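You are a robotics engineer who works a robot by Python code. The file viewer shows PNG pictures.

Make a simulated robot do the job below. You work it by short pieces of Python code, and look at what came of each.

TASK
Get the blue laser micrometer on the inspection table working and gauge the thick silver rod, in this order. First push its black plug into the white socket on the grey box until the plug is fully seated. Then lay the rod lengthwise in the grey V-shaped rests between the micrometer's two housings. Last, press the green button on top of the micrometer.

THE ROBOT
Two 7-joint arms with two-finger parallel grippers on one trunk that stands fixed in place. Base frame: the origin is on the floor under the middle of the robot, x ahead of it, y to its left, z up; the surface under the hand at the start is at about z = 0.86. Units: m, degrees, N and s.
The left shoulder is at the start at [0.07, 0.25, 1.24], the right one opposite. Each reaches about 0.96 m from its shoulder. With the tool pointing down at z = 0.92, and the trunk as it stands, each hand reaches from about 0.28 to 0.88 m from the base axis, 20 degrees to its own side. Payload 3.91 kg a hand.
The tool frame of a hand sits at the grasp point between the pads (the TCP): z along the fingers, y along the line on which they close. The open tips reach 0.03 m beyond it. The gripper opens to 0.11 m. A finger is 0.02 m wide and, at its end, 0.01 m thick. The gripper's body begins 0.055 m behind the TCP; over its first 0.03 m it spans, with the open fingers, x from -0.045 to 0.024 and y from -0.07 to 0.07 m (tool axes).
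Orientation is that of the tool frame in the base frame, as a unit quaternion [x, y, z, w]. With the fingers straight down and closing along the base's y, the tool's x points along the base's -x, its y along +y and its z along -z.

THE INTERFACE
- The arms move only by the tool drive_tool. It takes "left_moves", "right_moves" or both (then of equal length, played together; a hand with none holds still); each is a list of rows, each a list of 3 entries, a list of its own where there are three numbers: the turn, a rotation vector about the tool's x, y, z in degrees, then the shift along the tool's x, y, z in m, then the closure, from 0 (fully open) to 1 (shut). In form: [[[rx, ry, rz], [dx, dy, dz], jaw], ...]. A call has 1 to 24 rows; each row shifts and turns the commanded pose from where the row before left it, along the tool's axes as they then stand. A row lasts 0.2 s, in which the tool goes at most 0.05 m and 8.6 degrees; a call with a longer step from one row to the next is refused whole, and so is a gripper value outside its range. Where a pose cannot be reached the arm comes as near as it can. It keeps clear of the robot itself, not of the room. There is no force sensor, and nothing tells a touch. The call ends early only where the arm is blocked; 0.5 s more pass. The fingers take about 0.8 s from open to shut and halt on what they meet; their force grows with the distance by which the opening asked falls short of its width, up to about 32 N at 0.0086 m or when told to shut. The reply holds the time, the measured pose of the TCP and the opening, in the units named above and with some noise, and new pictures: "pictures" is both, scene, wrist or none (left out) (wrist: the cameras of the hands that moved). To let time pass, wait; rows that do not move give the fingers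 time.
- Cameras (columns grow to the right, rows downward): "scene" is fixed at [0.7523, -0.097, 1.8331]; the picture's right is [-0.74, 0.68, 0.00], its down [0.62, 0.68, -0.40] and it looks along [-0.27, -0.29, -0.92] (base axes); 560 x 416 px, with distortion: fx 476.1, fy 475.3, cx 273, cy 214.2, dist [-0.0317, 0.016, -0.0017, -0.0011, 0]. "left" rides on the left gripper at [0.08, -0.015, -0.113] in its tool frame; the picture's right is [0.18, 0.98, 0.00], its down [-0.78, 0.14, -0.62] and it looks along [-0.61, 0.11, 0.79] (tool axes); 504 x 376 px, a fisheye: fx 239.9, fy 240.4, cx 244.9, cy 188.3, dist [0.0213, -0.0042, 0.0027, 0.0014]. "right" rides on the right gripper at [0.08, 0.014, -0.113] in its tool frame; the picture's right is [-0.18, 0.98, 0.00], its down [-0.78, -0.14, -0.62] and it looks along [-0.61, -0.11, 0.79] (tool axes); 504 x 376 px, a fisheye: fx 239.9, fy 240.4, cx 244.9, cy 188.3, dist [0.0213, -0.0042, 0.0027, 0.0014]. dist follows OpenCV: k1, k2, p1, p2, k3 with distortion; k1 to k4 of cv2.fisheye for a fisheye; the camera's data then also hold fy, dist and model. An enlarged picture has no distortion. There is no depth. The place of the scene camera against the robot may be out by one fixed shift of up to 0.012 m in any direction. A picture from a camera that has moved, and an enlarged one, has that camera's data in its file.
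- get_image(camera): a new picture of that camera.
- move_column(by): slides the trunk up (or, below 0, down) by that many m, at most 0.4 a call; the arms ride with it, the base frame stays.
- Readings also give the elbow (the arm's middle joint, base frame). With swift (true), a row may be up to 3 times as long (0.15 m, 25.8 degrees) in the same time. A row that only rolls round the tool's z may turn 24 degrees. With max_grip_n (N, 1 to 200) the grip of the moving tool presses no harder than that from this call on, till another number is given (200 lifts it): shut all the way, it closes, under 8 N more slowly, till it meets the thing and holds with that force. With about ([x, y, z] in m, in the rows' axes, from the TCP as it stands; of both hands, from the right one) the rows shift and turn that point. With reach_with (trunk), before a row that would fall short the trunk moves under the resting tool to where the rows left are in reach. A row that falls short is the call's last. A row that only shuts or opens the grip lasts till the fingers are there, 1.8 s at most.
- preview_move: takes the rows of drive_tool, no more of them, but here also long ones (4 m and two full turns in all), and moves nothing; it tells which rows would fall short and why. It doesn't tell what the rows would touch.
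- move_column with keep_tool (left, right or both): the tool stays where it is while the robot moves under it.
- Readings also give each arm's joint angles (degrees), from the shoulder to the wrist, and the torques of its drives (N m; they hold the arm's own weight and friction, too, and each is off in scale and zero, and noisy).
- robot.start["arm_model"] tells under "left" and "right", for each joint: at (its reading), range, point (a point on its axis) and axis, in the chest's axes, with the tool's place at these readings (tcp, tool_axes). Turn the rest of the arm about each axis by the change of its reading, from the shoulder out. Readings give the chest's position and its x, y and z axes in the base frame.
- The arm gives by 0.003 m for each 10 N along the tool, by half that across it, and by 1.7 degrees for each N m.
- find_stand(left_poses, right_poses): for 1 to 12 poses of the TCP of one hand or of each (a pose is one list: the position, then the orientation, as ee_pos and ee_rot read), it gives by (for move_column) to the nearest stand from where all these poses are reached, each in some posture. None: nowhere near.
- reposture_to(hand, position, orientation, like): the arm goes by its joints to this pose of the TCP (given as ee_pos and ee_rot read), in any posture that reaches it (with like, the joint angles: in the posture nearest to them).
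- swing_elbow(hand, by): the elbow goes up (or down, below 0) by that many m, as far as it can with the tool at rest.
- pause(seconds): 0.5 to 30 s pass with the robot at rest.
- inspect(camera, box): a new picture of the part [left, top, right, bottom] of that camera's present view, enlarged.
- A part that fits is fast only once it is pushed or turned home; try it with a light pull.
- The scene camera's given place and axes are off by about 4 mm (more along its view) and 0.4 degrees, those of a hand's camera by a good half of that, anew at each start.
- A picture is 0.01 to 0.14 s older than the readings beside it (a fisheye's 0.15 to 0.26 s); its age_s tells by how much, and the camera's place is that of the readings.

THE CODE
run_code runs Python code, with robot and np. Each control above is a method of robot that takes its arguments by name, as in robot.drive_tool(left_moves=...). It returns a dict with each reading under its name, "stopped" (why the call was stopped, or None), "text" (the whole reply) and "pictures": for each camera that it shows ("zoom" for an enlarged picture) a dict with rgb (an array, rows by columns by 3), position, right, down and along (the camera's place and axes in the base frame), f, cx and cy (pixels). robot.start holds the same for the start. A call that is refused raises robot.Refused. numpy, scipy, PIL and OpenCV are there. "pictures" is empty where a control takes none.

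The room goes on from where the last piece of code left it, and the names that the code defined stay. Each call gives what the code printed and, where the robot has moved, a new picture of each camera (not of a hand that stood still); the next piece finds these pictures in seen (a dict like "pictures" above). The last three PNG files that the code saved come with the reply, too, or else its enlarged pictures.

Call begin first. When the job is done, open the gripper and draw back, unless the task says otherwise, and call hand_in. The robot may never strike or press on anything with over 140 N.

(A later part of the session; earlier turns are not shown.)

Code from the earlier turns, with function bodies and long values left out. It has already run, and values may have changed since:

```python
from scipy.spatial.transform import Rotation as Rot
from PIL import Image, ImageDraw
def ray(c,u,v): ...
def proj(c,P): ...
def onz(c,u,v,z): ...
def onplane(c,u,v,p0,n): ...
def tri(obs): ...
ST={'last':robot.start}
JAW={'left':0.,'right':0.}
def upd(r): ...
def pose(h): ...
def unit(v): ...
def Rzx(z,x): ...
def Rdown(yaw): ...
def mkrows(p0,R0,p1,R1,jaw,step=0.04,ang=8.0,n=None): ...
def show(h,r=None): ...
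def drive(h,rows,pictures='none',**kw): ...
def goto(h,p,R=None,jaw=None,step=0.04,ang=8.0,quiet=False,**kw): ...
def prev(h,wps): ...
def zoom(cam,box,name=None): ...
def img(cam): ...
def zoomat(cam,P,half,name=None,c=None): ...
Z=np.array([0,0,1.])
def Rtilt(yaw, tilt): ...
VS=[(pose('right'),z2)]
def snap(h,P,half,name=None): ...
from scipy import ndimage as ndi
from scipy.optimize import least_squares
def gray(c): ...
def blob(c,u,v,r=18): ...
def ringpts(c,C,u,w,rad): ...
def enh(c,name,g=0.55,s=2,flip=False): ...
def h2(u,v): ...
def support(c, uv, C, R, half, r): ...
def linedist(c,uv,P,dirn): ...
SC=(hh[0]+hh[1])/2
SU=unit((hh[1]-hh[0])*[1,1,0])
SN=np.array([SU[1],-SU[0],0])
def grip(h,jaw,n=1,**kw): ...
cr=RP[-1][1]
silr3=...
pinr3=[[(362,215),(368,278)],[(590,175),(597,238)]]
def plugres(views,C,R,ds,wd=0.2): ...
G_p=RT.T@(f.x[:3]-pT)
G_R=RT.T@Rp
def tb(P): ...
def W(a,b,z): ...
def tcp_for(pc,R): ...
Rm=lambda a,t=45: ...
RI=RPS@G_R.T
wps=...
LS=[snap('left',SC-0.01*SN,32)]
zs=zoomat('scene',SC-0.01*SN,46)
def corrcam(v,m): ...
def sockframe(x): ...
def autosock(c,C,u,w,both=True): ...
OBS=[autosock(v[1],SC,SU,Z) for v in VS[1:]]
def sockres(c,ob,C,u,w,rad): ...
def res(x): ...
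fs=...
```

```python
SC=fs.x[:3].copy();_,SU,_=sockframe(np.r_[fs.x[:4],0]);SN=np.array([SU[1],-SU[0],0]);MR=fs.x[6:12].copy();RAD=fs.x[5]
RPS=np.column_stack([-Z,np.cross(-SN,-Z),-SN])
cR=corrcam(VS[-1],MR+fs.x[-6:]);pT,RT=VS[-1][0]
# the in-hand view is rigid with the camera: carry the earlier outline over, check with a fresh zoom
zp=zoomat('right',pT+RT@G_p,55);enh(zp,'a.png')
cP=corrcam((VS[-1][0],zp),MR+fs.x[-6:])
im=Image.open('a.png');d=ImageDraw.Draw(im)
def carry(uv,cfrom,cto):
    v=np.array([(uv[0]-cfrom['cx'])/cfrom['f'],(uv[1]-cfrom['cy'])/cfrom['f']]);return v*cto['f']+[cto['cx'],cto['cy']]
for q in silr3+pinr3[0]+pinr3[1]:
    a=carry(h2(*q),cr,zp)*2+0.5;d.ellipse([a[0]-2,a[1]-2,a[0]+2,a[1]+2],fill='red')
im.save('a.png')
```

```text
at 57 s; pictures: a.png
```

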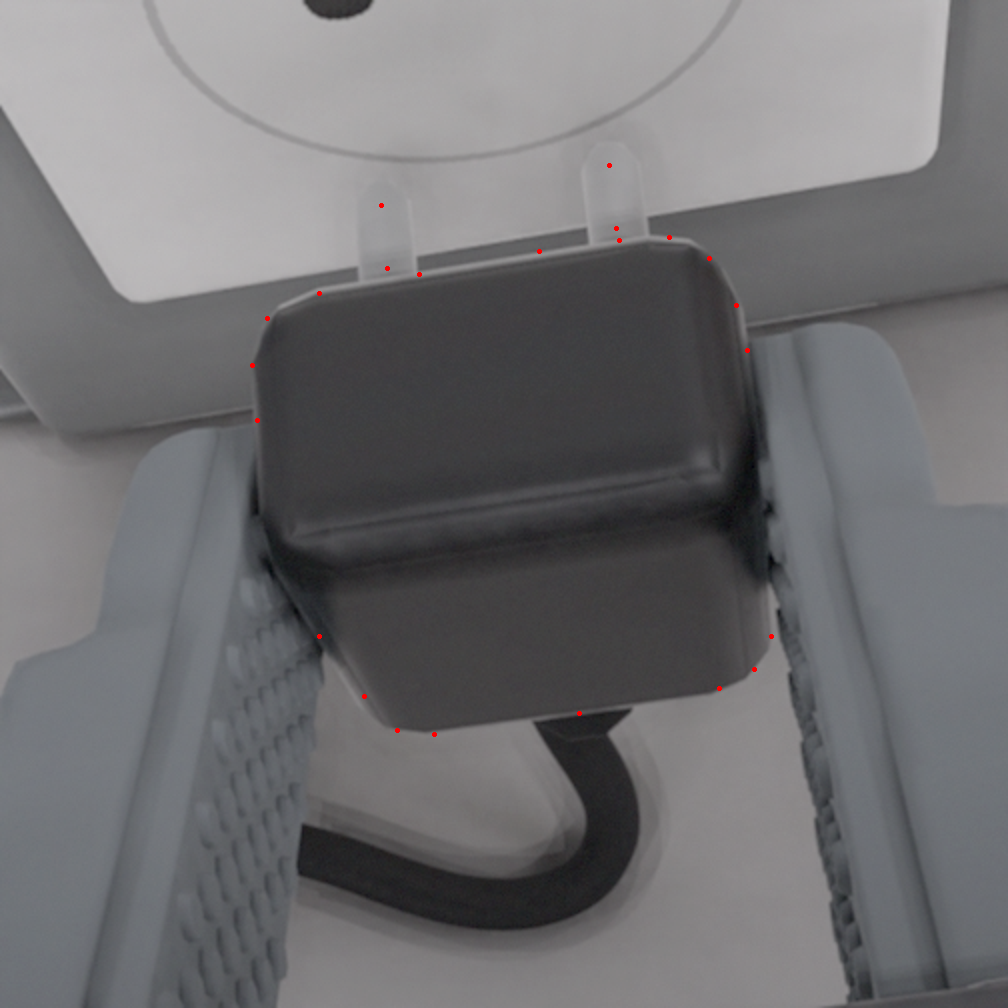

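```python
cL=LS[-1][1]
silP=[tuple(carry(h2(*q),cr,zp)*2+0.5) for q in silr3];pinP=[[tuple(carry(h2(*q),cr,zp)*2+0.5+[1.5,0]) for q in pp] for pp in pinr3]
silS=[(738,274),(830,275),(850,290),(884,380),(882,415),(725,295),(715,360),(706,430),(720,470)]
silL=[(235,311),(290,313),(390,320),(450,338),(476,360),(479,385),(215,322),(203,350),(195,400)]
ringL=[(535,379),(600,400),(645,460),(663,540),(640,640),(590,695),(510,718),(450,700),(420,665)]
def pt(c,uv,P):
    o,d=ray(c,*uv);v=P-o;v=v-d*(v@d);return [v@c['right'],v@c['down']]
def shift(c,d):c=dict(c);c['position']=c['position']+d;return c
Rp0=RT@G_R
def res(x):
    C=x[:3];R=Rp0@Rot.from_rotvec(x[3:6]).as_matrix();S_=shift(zs,x[6:9]);L_=shift(cL,x[9:12]);e=[]
    e+=plugres([(cP,silP,pinP),(S_,silS,[[],[]]),(L_,silL,[[],[]])],C,R,np.zeros((3,3)))
    tips=[C+R@np.array([0,sg*0.0095,-0.012-x[12]]) for sg in(-1,1)]
    tips.sort(key=lambda P:P@SU)
    for sg,hq,tq,mq,T in zip((-1,1),[(538,336),(523,433)],[(629,350),(614,445)],[(700,353),(690,449)],tips):
        e+=list(2*np.array(pt(S_,h2(*hq),SC+sg*0.0095*SU)))+list(2*np.array(pt(S_,h2(*tq),T)))+[linedist(S_,h2(*mq),T,R[:,2])]
    e+=list(3*np.array(pt(L_,h2(572,554),SC+0.0095*SU)))
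    for q in ringL:e.append(0.5*(np.linalg.norm(onplane(L_,*h2(*q),SC,SN)-SC)-RAD))
    e+=list(x[6:9]*0.02)+list(x[9:12]*0.05)+list(x[3:6]*0.02)
    return np.array(e)*1000
f=least_squares(res,np.r_[pT+RT@G_p,np.zeros(9),0.019],x_scale=0.01);print(f.x,f.fun.std(),np.abs(f.fun).max())
Cp=f.x[:3];Rp=Rp0@Rot.from_rotvec(f.x[3:6]).as_matrix()
FS=np.column_stack([SU,SN,Z])
print('centre',FS.T@(Cp-SC),'tip',FS.T@(Cp-Rp[:,2]*(0.012+f.x[12])-SC),'rot err',np.degrees(FS.T@Rot.from_matrix(Rp@RPS.T).as_rotvec()))
print('old pred',FS.T@(pT+RT@G_p-SC),'in hand',RT.T@(Cp-pT),G_p)
```

```text
[ 0.5855 -0.5662  0.9397  0.0038  0.0007  0.0026  0.0051 -0.0032 -0.0032  0.0047 -0.0007 -0.0004  0.0189] 0.21033190462334725 0.5972638282892937
centre [-0.0009 -0.0457 -0.0052] tip [-0.0011 -0.0147 -0.0053] rot err [ 0.1312 -0.2653 -0.3364]
old pred [ 0.0007 -0.0446 -0.0039] in hand [-0.0004  0.0011  0.0302] [ 0.0013 -0.0005  0.0303]
at 57 s; pictures: none, as the robot has not moved
```

```python
def nudge(h,d,rv=(0,0,0),n=1,hold=1,**kw):
    p,R=pose(h);d=R.T@np.array(d,float)/n;rv=R.T@np.array(rv,float)/n
    rows=[[list(map(float,rv)),list(map(float,d)),JAW[h]]]*n+[[[0,0,0],[0,0,0],JAW[h]]]*hold
    return drive(h,rows,**kw)
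G_p2=RT.T@(Cp-pT);G_R2=RT.T@Rp;G_p2[1]=0.0008
def plugstate():
    p,R=pose('right');C=p+R@G_p2;Rp=R@G_R2
    print('t',ST['last']['time'],'tip mm',1000*FS.T@(C-Rp[:,2]*0.031-SC),'rot',np.degrees(FS.T@Rot.from_matrix(Rp@RPS.T).as_rotvec()),'tau',ST['last']['right_joint torques'],'w',ST['last']['right_width'],ST['last']['stopped'])
def look3():
    v=snap('right',SC-0.012*SN,60);enh(v[1],'a.png',0.9)
    zl=zoomat('left',SC-0.01*SN,32);enh(zl,'b.png',0.8)
    z=zoomat('scene',SC-0.01*SN,40);enh(z,'c.png',0.8);plugstate();return v,zl,z
plugstate()
nudge('right',FS@[0.0011,0.0105,0.0053],n=3)
LK=look3()
```

```text
t 57.1 tip mm [ -1.0426 -14.7362  -5.3021] rot [ 0.112  -0.3104 -0.4792] tau [15.64, -3.79, 9.05, 0.68, -0.81, -0.24, 0.03] w 0.035 None
t 58.5 tip mm [-0.0664 -3.5627 -0.0021] rot [ 0.112  -0.3104 -0.4792] tau [15.73, -4.24, 9.69, 0.69, -0.86, -0.24, -0.04] w 0.035 None
at 59 s; pictures: scene, right, a.png, b.png, c.png
```

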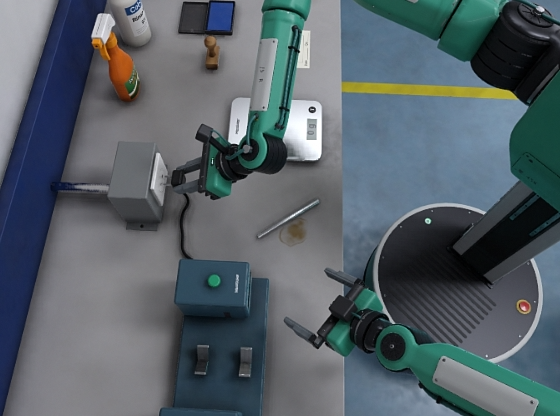

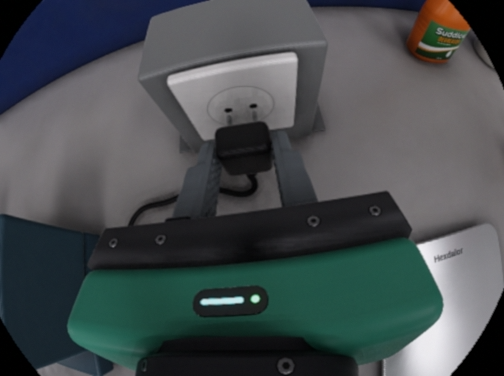

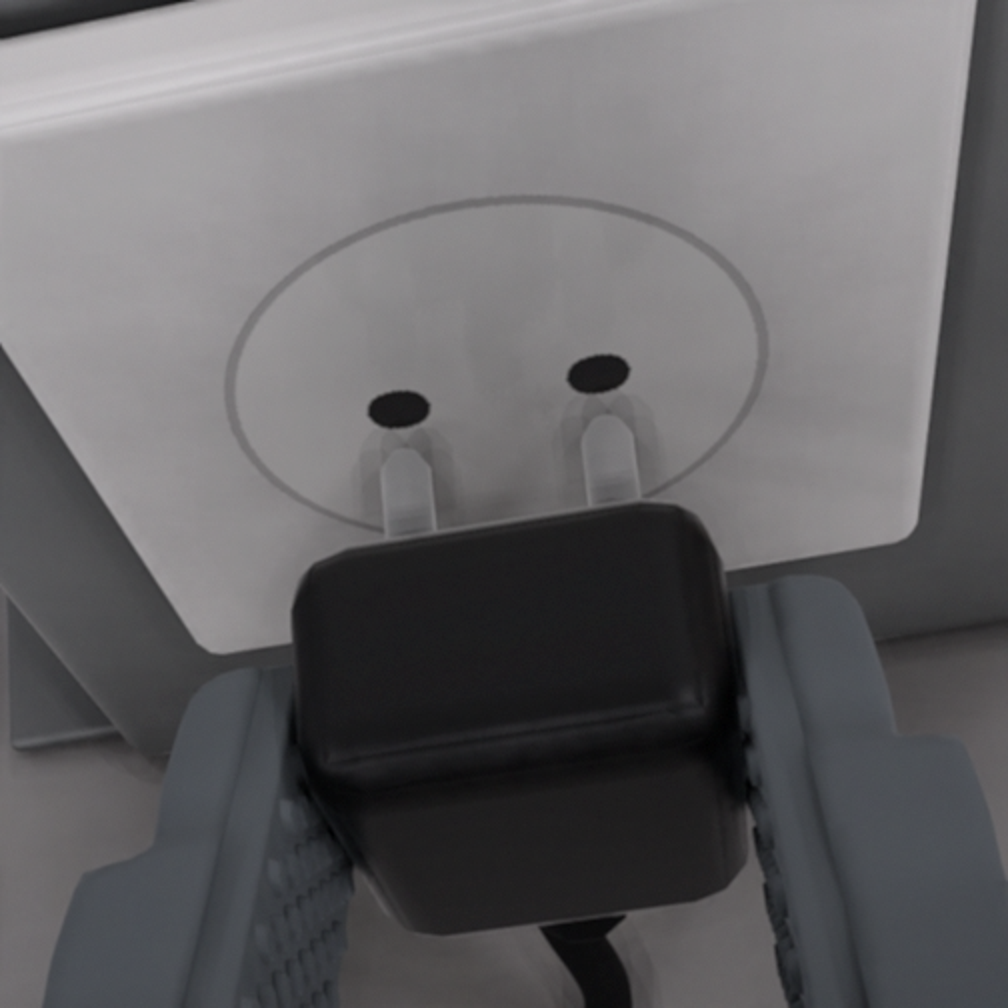

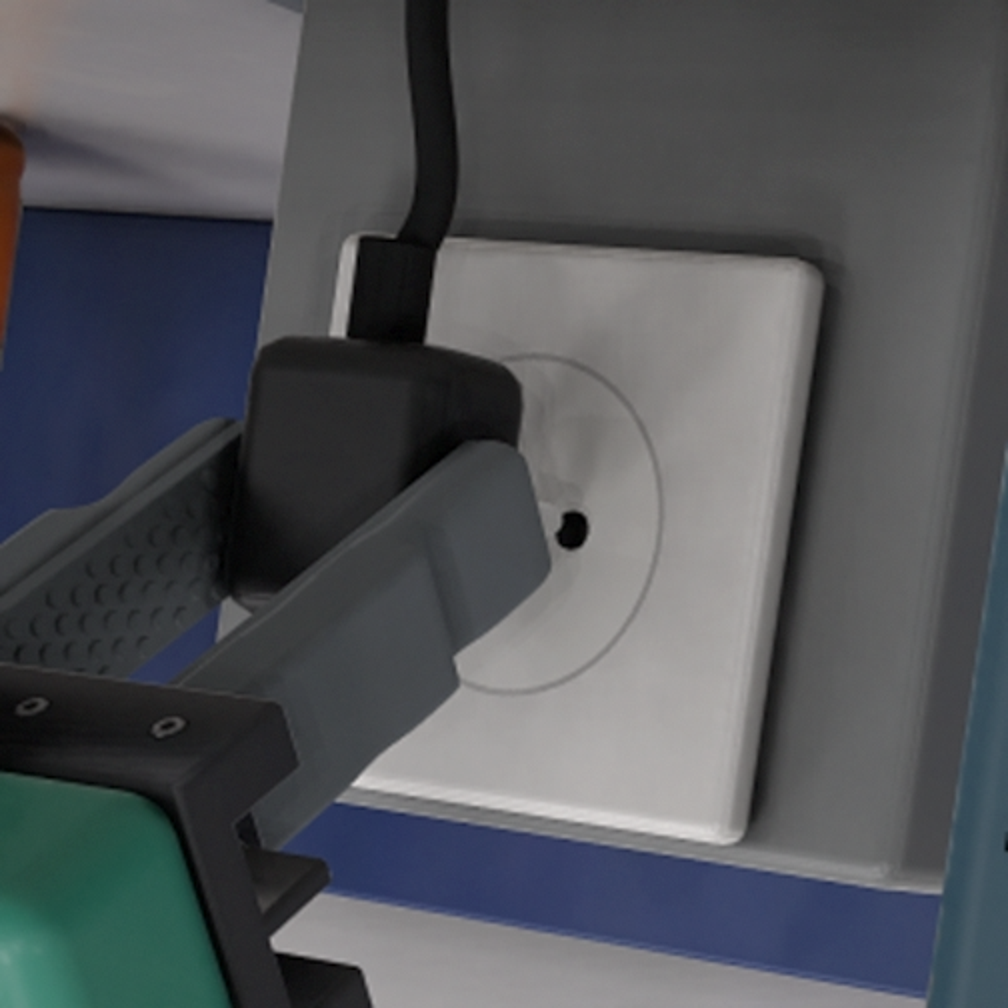

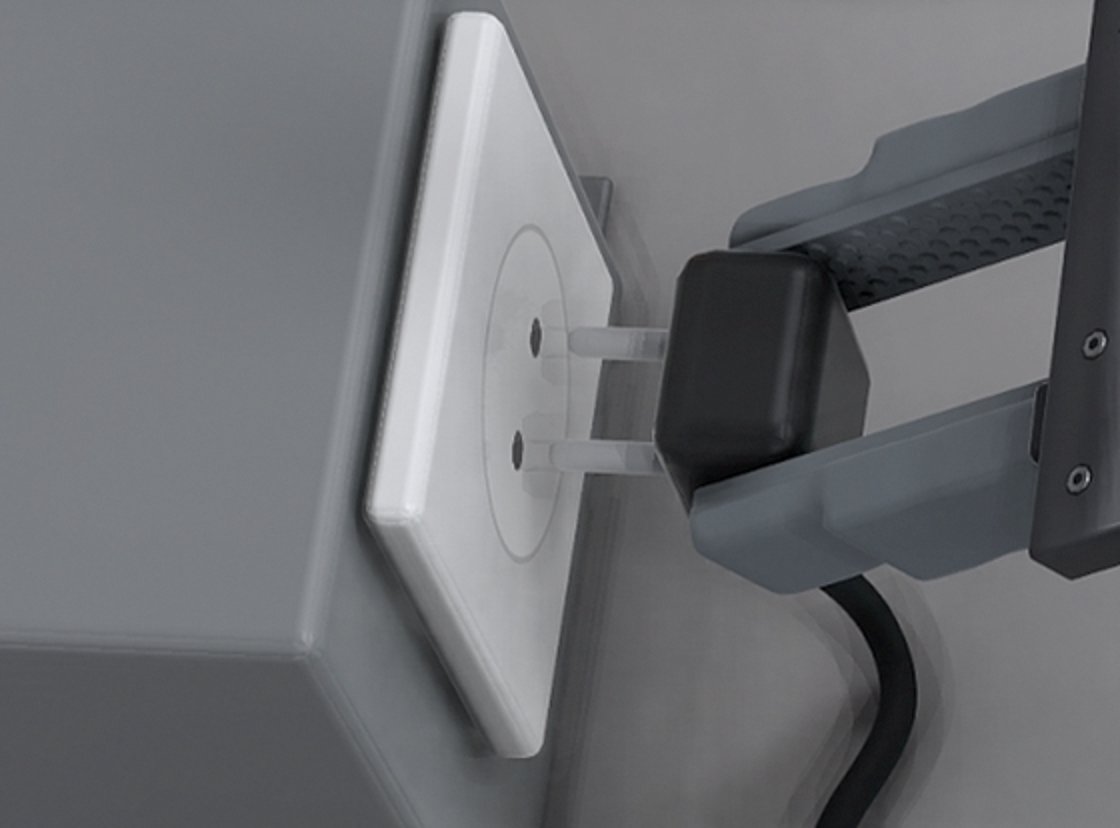

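```python
def reloff(items):
    M=[];b=[]
    for c,hq,tq,H in items:
        p0=proj(c,H);J=np.column_stack([(proj(c,H+0.001*FS[:,k])-p0) for k in range(3)])
        M.append(J);b.append((np.array(tq)-hq)/2)
    M=np.vstack(M);b=np.concatenate(b);x=np.linalg.lstsq(M,b,rcond=None)[0];return x,M@x-b
Hm,Hp=SC-0.0095*SU,SC+0.0095*SU
print(reloff([(LK[0][1],(399,409),(404,452),Hp),(LK[0][1],(598,373),(606,417),Hm),(LK[2],(535,337),(569,341),Hm),(LK[2],(517,450),(551,455),Hp),(LK[1],(572,530),(560,521),Hp)]))
```

```text
(array([ 0.0299, -4.4599, -0.7338]), array([ 0.0701,  1.0508, -1.0492,  0.7516, -1.7718, -0.2056, -1.6511, -0.7251, -2.0466,  0.0841]))
at 59 s; pictures: none, as the robot has not moved
```

```python
nudge('right',FS@[0,0.002,0.0007],n=1,hold=2);plugstate()
nudge('right',FS@[0,0.003,0],n=2,hold=1);plugstate()
nudge('right',FS@[0,0.004,0],n=2,hold=1);plugstate()
LK=look3()
```

```text
t 59.6 tip mm [ 0.1441 -2.219  -0.2021] rot [ 0.112  -0.3104 -0.4792] tau [15.58, -3.78, 9.8, 0.83, -0.83, -0.26, 0.01] w 0.035 None
t 60.3 tip mm [0.3194 0.5573 1.9484] rot [ 0.0575 -0.1772 -0.4104] tau [16.82, -4.72, 9.94, 0.13, -0.81, -0.13, -0.05] w 0.035 None
t 61.2 tip mm [0.845  4.2195 1.5976] rot [ 0.3202 -0.3406 -0.6136] tau [18.52, -4.41, 10.78, -0.16, -1.6, -0.47, -0.05] w 0.035 None
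t 61.7 tip mm [0.9204 4.3048 1.4214] rot [ 0.5019 -0.3063 -0.5463] tau [19.13, -4.56, 10.95, -0.12, -1.58, -0.39, -0.02] w 0.035 None
at 62 s; pictures: scene, right, a.png, b.png, c.png
```

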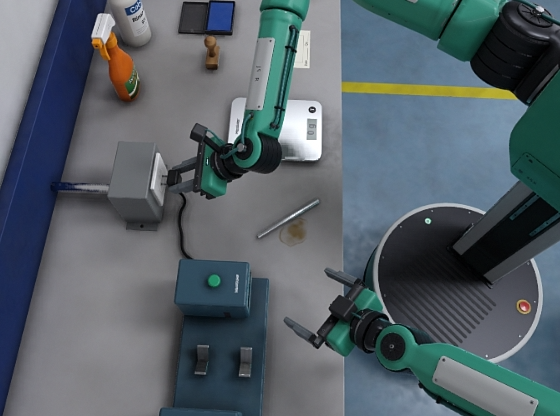

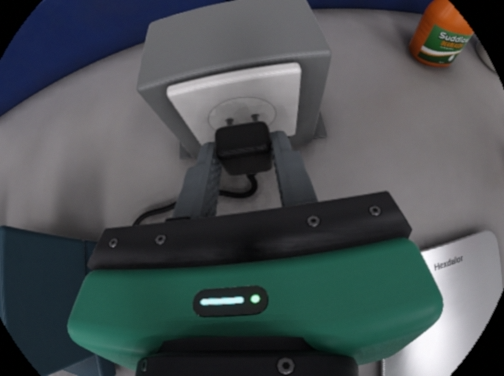

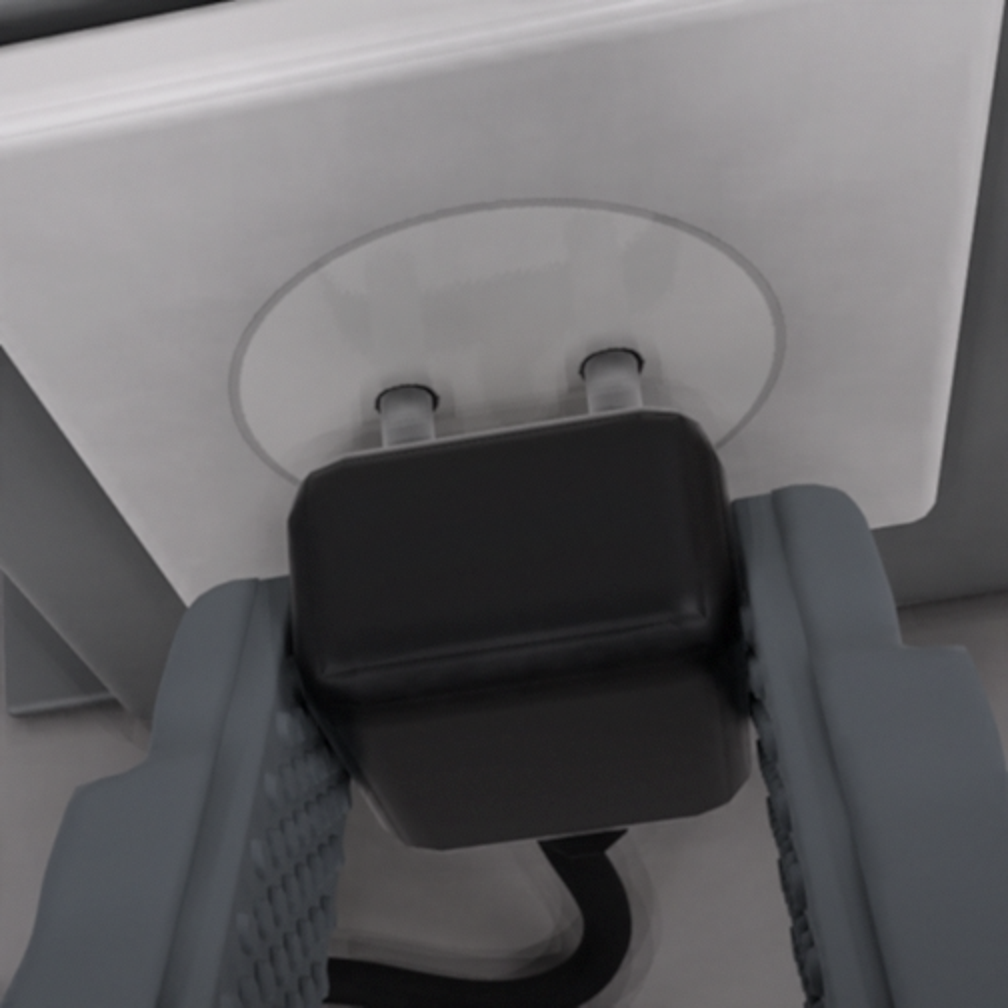

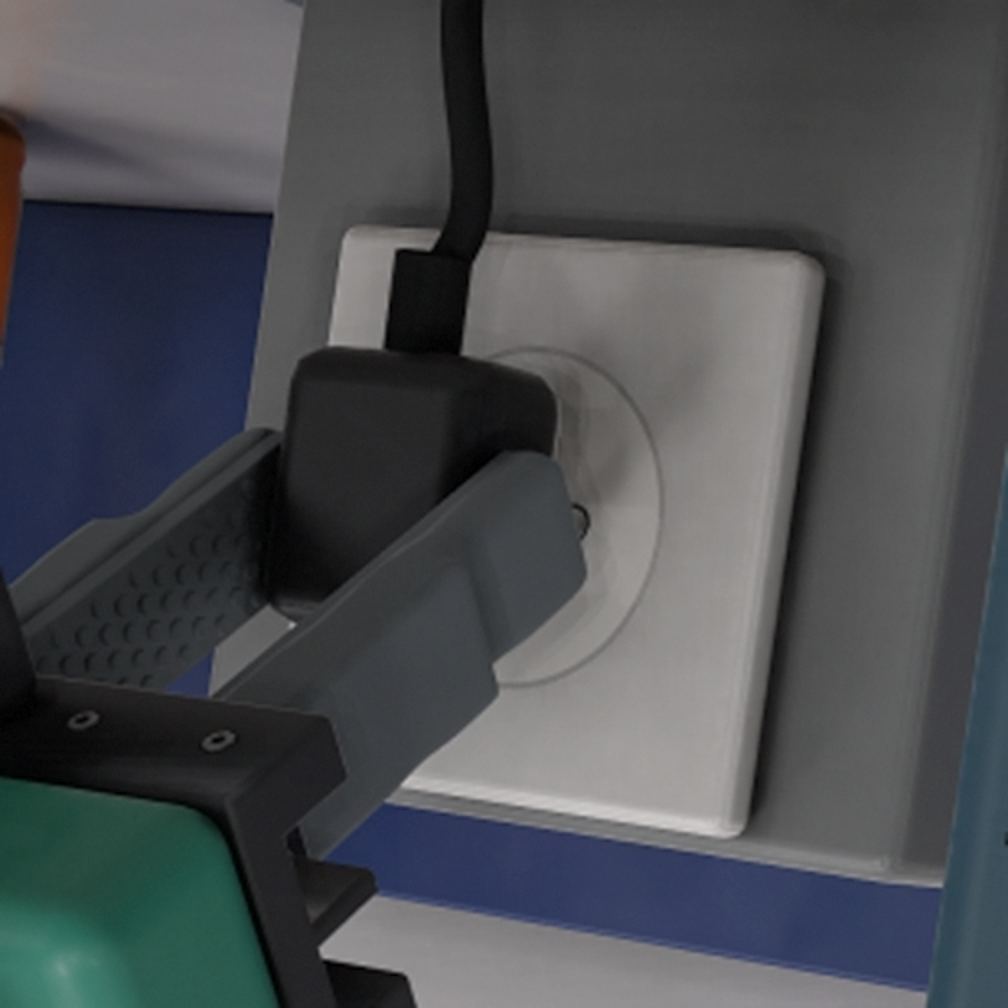

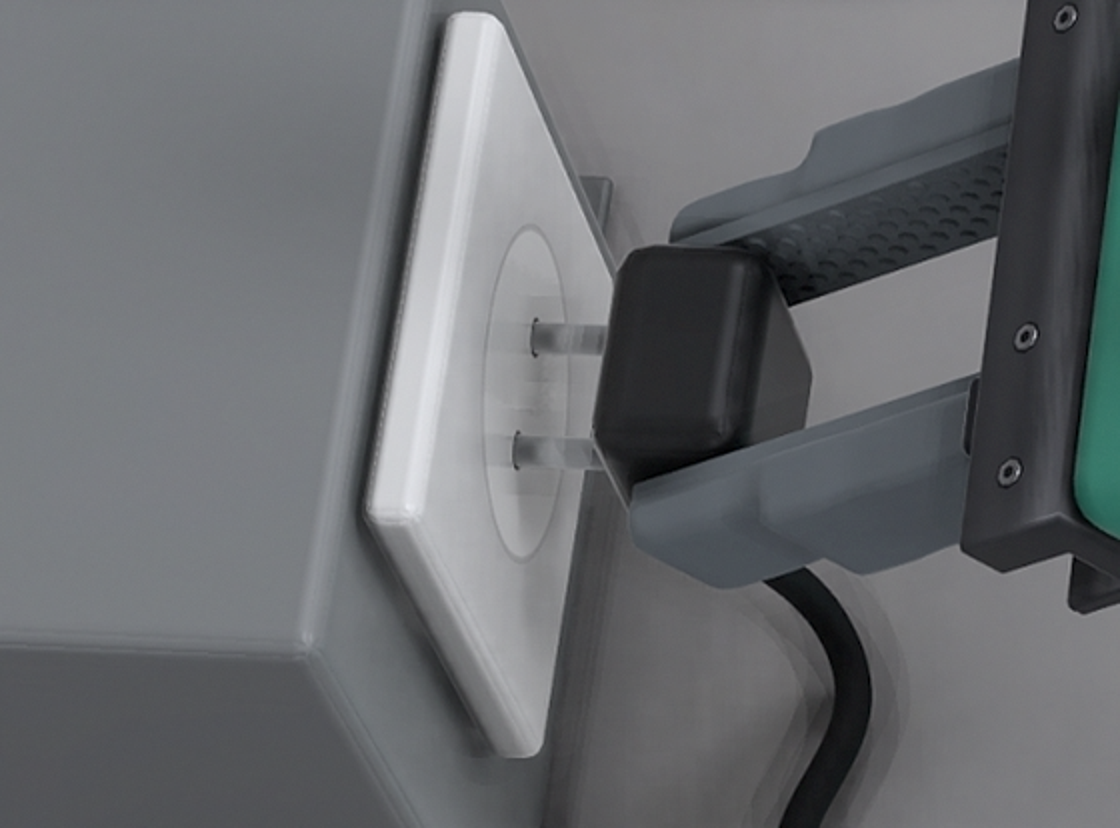

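```python
def fk(h,r=None):
    r=r or ST['last'];m=robot.start['arm_model'][h];q=np.radians(np.array(r[h+'_joint angles'])-m['at'])
    Rc=np.array(r['chest axes']).T;pc=np.array(r['chest position']);R=np.eye(3);t=np.zeros(3);P=[];Ax=[]
    for i in range(7):
        p=R@np.array(m['point'][i])+t;a=R@unit(m['axis'][i]);P.append(Rc@p+pc);Ax.append(Rc@a)
        dR=Rot.from_rotvec(a*q[i]).as_matrix();R=dR@R;t=dR@(t-p)+p
    return np.array(P),np.array(Ax),Rc@(R@np.array(m['tcp'])+t)+pc
def force(h,tau0,off=(0,0,0.03)):
    P,Ax,_=fk(h);p,R=pose(h);p=p+R@np.array(off);J=np.cross(Ax,p-P);w=np.array([1,1,1.5,1.5,4,4,4.])
    return np.linalg.lstsq(J*w[:,None],(np.array(ST['last'][h+'_joint torques'])-tau0)*w,rcond=None)[0]
tau0=np.array([15.7,-3.9,9.7,0.75,-0.84,-0.24,0.0])
print('F',FS.T@force('right',tau0))
for i in range(4):
    nudge('right',FS@[0,0.004,0],n=2,hold=1);plugstate();F=FS.T@force('right',tau0);print('F',F)
    if np.linalg.norm(F)>45:break
LK=look3()
```

```text
F [0.4119 1.8642 3.3893]
t 62.3 tip mm [-0.6289  7.0827  0.7653] rot [ 0.6635 -0.3207 -0.3849] tau [19.36, -4.79, 11.71, -1.95, -2.07, -0.44, -0.05] w 0.035 None
F [1.0715 6.6844 2.766 ]
t 63.1 tip mm [ 0.2464 11.3568 -0.3446] rot [ 0.5694 -0.2812 -0.3648] tau [19.74, -4.74, 11.85, -2.22, -2.39, -0.59, 0.04] w 0.035 None
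F [0.7713 7.3446 3.6202]
t 63.9 tip mm [-0.6355 13.2854  1.0059] rot [ 0.723  -0.1782 -0.4303] tau [20.48, -5.22, 13.01, -3.73, -2.6, -0.4, -0.06] w 0.035 None
F [ 2.1368 11.3592  3.0391]
t 64.6 tip mm [-1.4564 12.8579  0.6998] rot [ 0.9398 -0.3222 -0.5745] tau [21.64, -5.27, 13.84, -6.31, -3.43, -0.51, -0.01] w 0.035 None
F [ 2.7239 18.0792  2.7182]
t 65.1 tip mm [-1.3858 12.9287  0.6998] rot [ 0.9398 -0.3222 -0.5745] tau [22.1, -4.61, 13.85, -6.27, -3.5, -0.52, -0.05] w 0.035 None
at 65 s; pictures: scene, right, a.png, b.png, c.png
```

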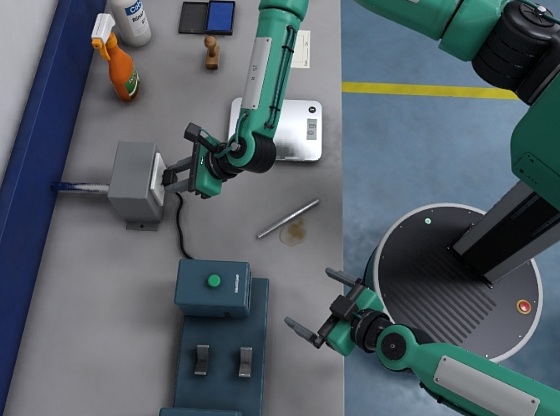

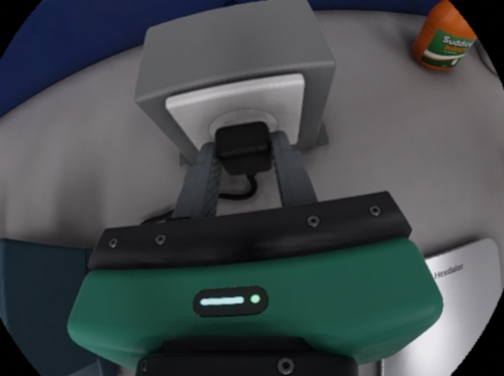

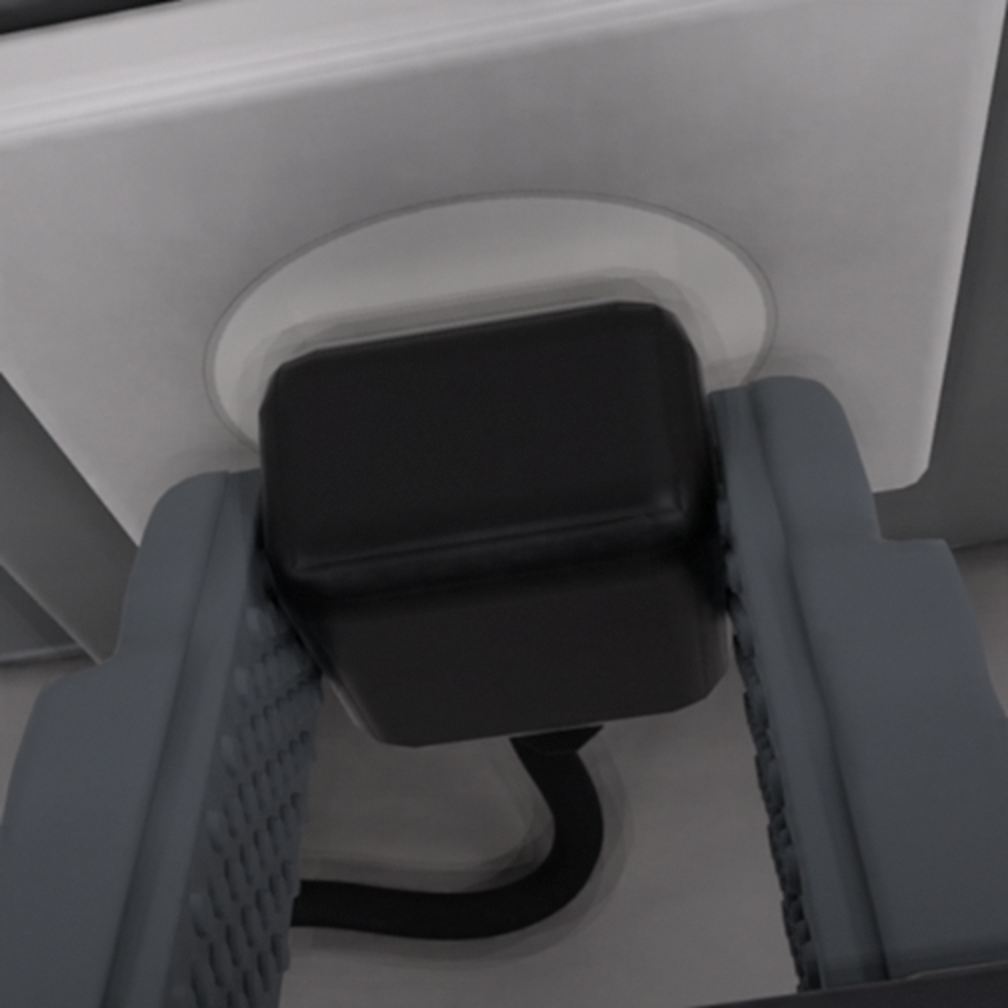

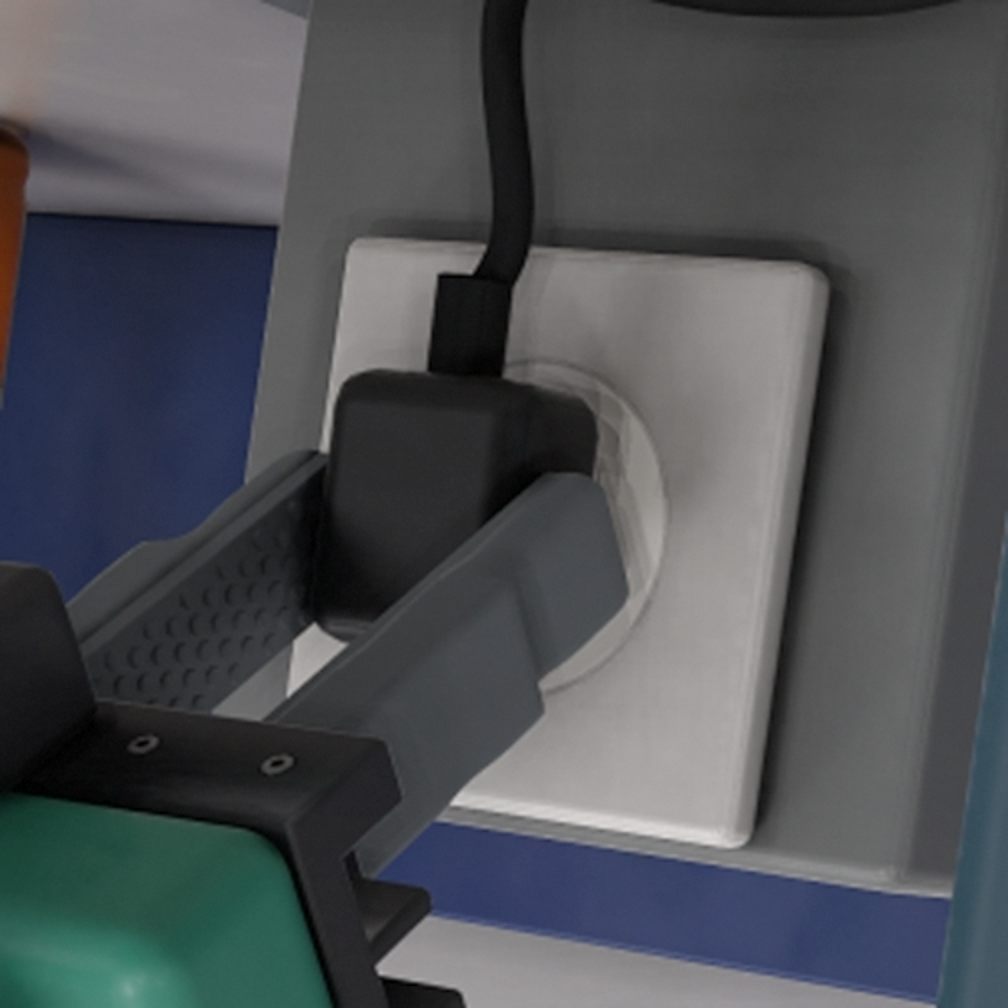

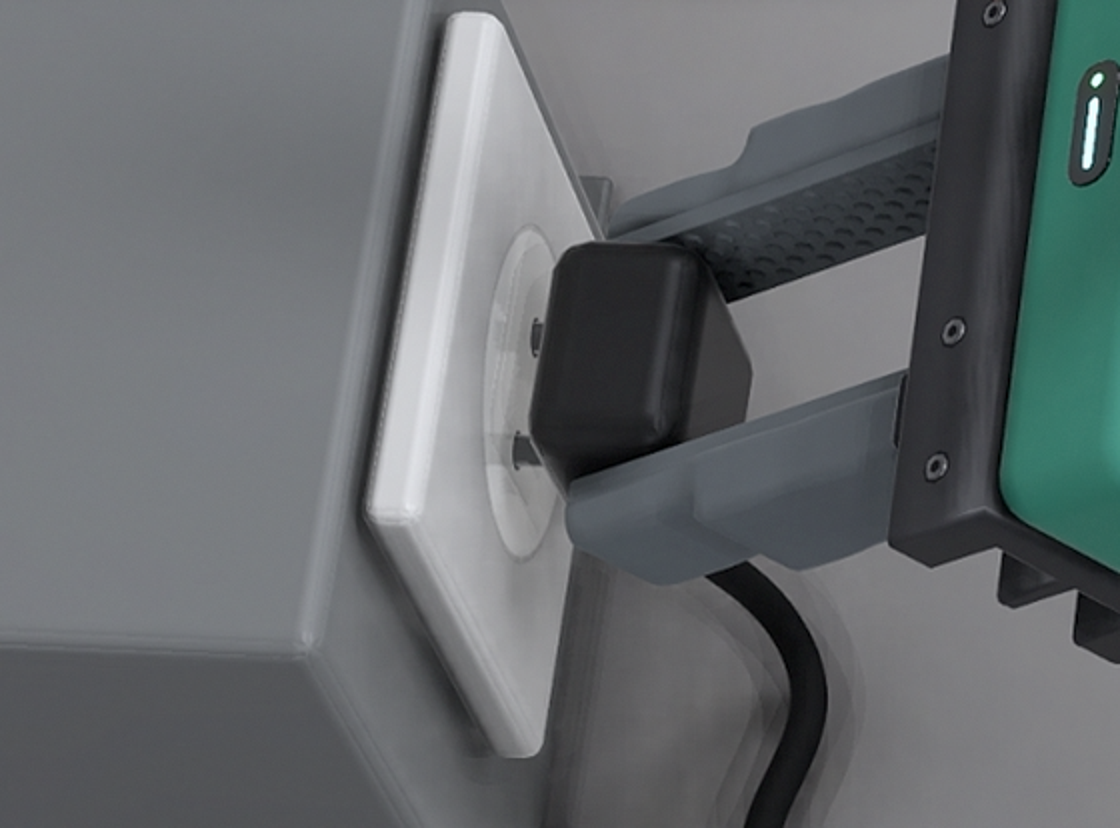

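```python
def depth():
    p,R=pose('right');return (p+R@G_p2-(R@G_R2)[:,2]*0.031-SC)@SN
F=FS.T@force('right',tau0)
for i in range(5):
    lat=np.clip(-0.00012*F,-0.0007,0.0007)
    nudge('right',FS@[lat[0],0.003,lat[2]],n=2,hold=1);plugstate();F=FS.T@force('right',tau0);print('F',F)
    if np.linalg.norm(F)>38:break
LK=look3()
```

```text
t 65.8 tip mm [-1.4573 13.565   0.7998] rot [ 0.9398 -0.3222 -0.5745] tau [22.65, -4.74, 14.68, -7.77, -3.81, -0.53, -0.08] w 0.035 None
F [ 2.9777 21.6161  2.9756]
t 66.5 tip mm [-0.4596 15.8253  0.4798] rot [ 0.9593 -0.2771 -0.4318] tau [23.27, -3.07, 14.14, -9.35, -4.0, -0.78, -0.06] w 0.035 None
F [ 1.8529 25.0609  2.1198]
t 67.3 tip mm [-0.2482 19.7017  0.0403] rot [ 0.7904 -0.1531 -0.2488] tau [22.91, -3.0, 14.29, -9.35, -4.08, -0.82, 0.02] w 0.035 None
F [ 1.7748 25.1639  2.2668]
t 67.9 tip mm [-0.3511 19.8829  0.0502] rot [ 0.8846 -0.1925 -0.2689] tau [24.54, -3.19, 15.03, -10.54, -4.63, -0.89, -0.07] w 0.035 None
F [ 2.1809 28.2421  3.3606]
t 68.6 tip mm [-0.4907 19.954  -0.1498] rot [ 1.0932 -0.2227 -0.4033] tau [27.32, -3.54, 16.67, -13.61, -5.23, -0.93, -0.17] w 0.035 None
F [ 3.1732 35.1798  3.8546]
t 69.1 tip mm [-0.42   20.0248 -0.1498] rot [ 1.0932 -0.2227 -0.4033] tau [26.86, -3.72, 15.9, -13.37, -5.41, -0.77, -0.14] w 0.035 None
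at 69 s; pictures: scene, right, a.png, b.png, c.png
```

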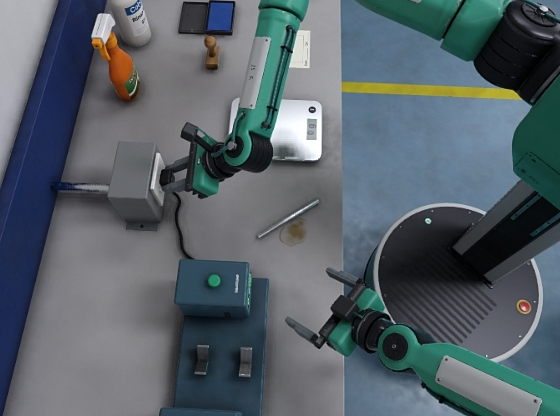

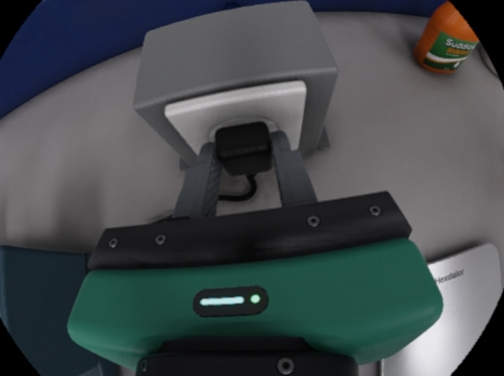

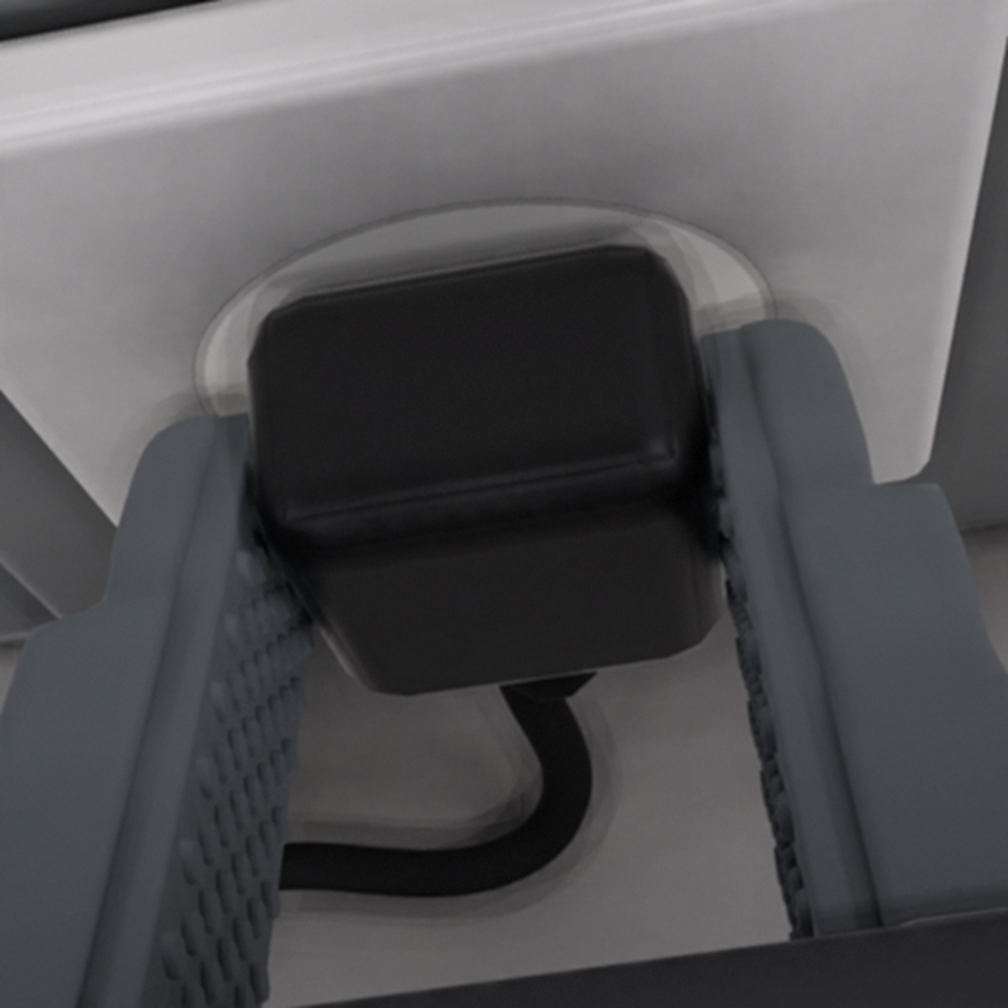

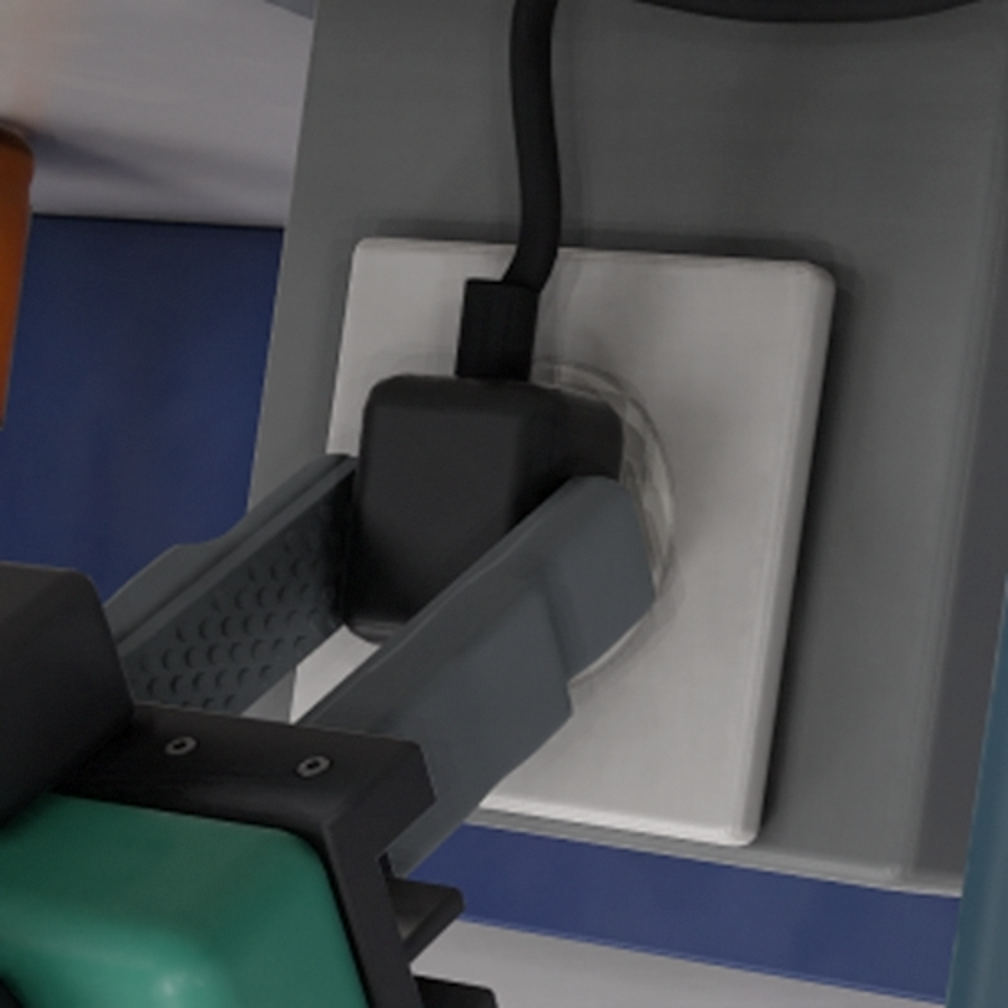

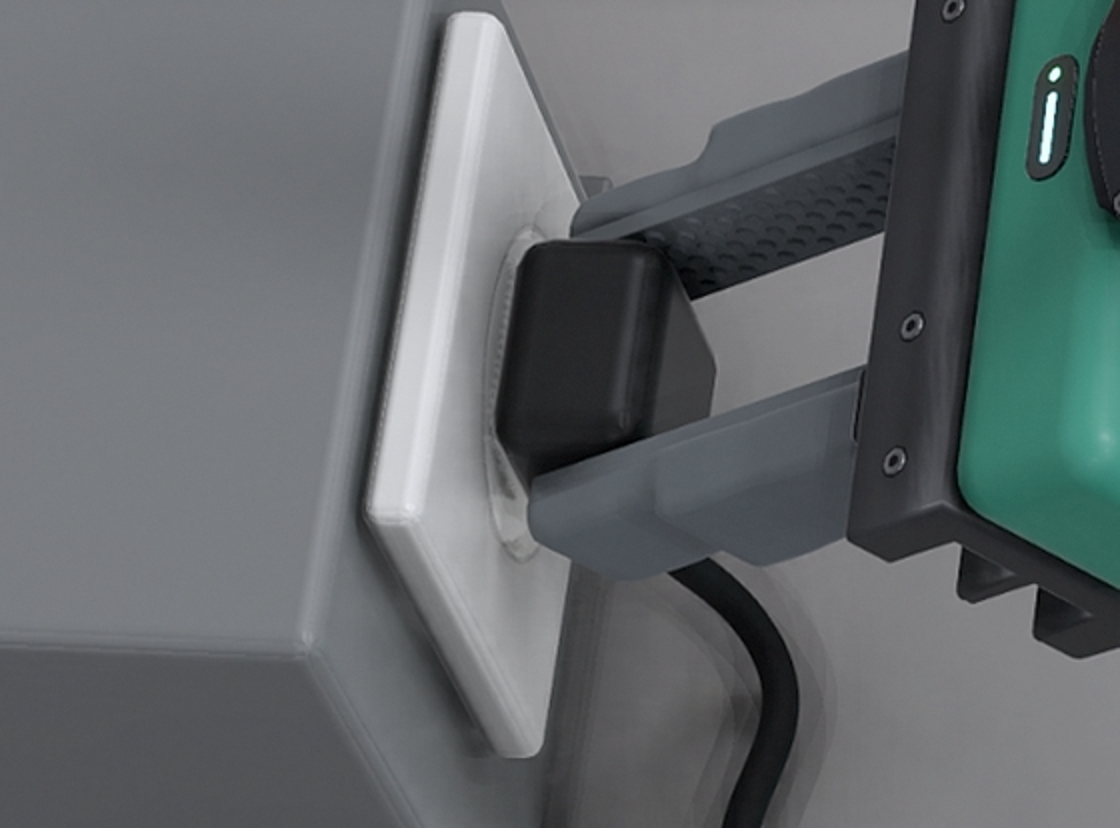

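```python
for i in range(5):
    nudge('right',FS@[0,-0.003,0],n=1,hold=1);plugstate();F=FS.T@force('right',tau0);print('F',F)
    if F[1]<8:break
grip('right',1-0.065/0.11)
p,R=pose('right')
goto('right',p-0.06*SN+0.025*Z,step=0.015)
LK=look3()
zd=zoomat('left',W(0.25,0.65,0.97),70);Image.fromarray(zd['rgb'][::-1,::-1]).save('b.png')
```

```text
t 69.6 tip mm [-0.388  20.056  -0.0597] rot [ 0.9988 -0.1833 -0.3831] tau [25.53, -2.93, 16.05, -11.81, -4.99, -0.69, -0.16] w 0.035 None
F [ 3.2716 31.811   3.1389]
t 70.1 tip mm [-0.3233 20.1635  0.0566] rot [ 0.6683 -0.045  -0.3615] tau [22.53, -2.92, 13.42, -10.05, -3.98, -0.71, -0.11] w 0.035 None
F [ 2.0957 27.3763 -0.1829]
t 70.6 tip mm [-0.3892 20.1712  0.0765] rot [ 0.6483 -0.0936 -0.2674] tau [22.18, -3.07, 13.12, -7.94, -3.36, -0.85, -0.07] w 0.035 None
F [ 0.8745 20.8835  1.6466]
t 71.1 tip mm [-0.5016 20.1191  0.0421] rot [ 0.5808 -0.1186 -0.449 ] tau [20.12, -3.65, 12.7, -5.06, -2.67, -0.73, -0.06] w 0.035 None
F [ 0.5573 13.7219  2.2803]
t 71.7 tip mm [-0.4064 20.2733  0.2089] rot [ 0.0969 -0.0834 -0.3617] tau [18.66, -4.03, 11.58, -0.74, -1.44, -0.37, -0.01] w 0.035 None
F [0.3534 2.9012 2.8757]
right t 72.5 p [ 0.5943 -0.5728  0.9629] z [ 0.5735 -0.5791 -0.5795] x [ 0.4163 -0.4032  0.8149] w 0.0652 stop None 
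  q [103.1, 74.4, -127.9, 108.4, 24.7, -67.5, -75.0] tau [16.38, -4.45, 9.55, 0.28, -0.74, -0.28, 0.01] elb [0.1943, -0.6311, 1.2346]
right t 74.1 p [ 0.5508 -0.5306  0.9881] z [ 0.5735 -0.5791 -0.5795] x [ 0.4163 -0.4032  0.8149] w 0.0652 stop None 
  q [104.6, 77.9, -126.2, 119.8, 24.3, -76.5, -74.9] tau [13.62, -4.49, 9.4, 0.46, -0.77, -0.24, 0.03] elb [0.1675, -0.6408, 1.2316]
t 74.6 tip mm [ -1.5442 -40.0504  25.2076] rot [ 0.107  -0.5862 -0.5026] tau [14.34, -4.72, 9.29, 0.57, -0.77, -0.2, 0.06] w 0.0652 None
at 75 s; pictures: scene, right, a.png, c.png, b.png
```

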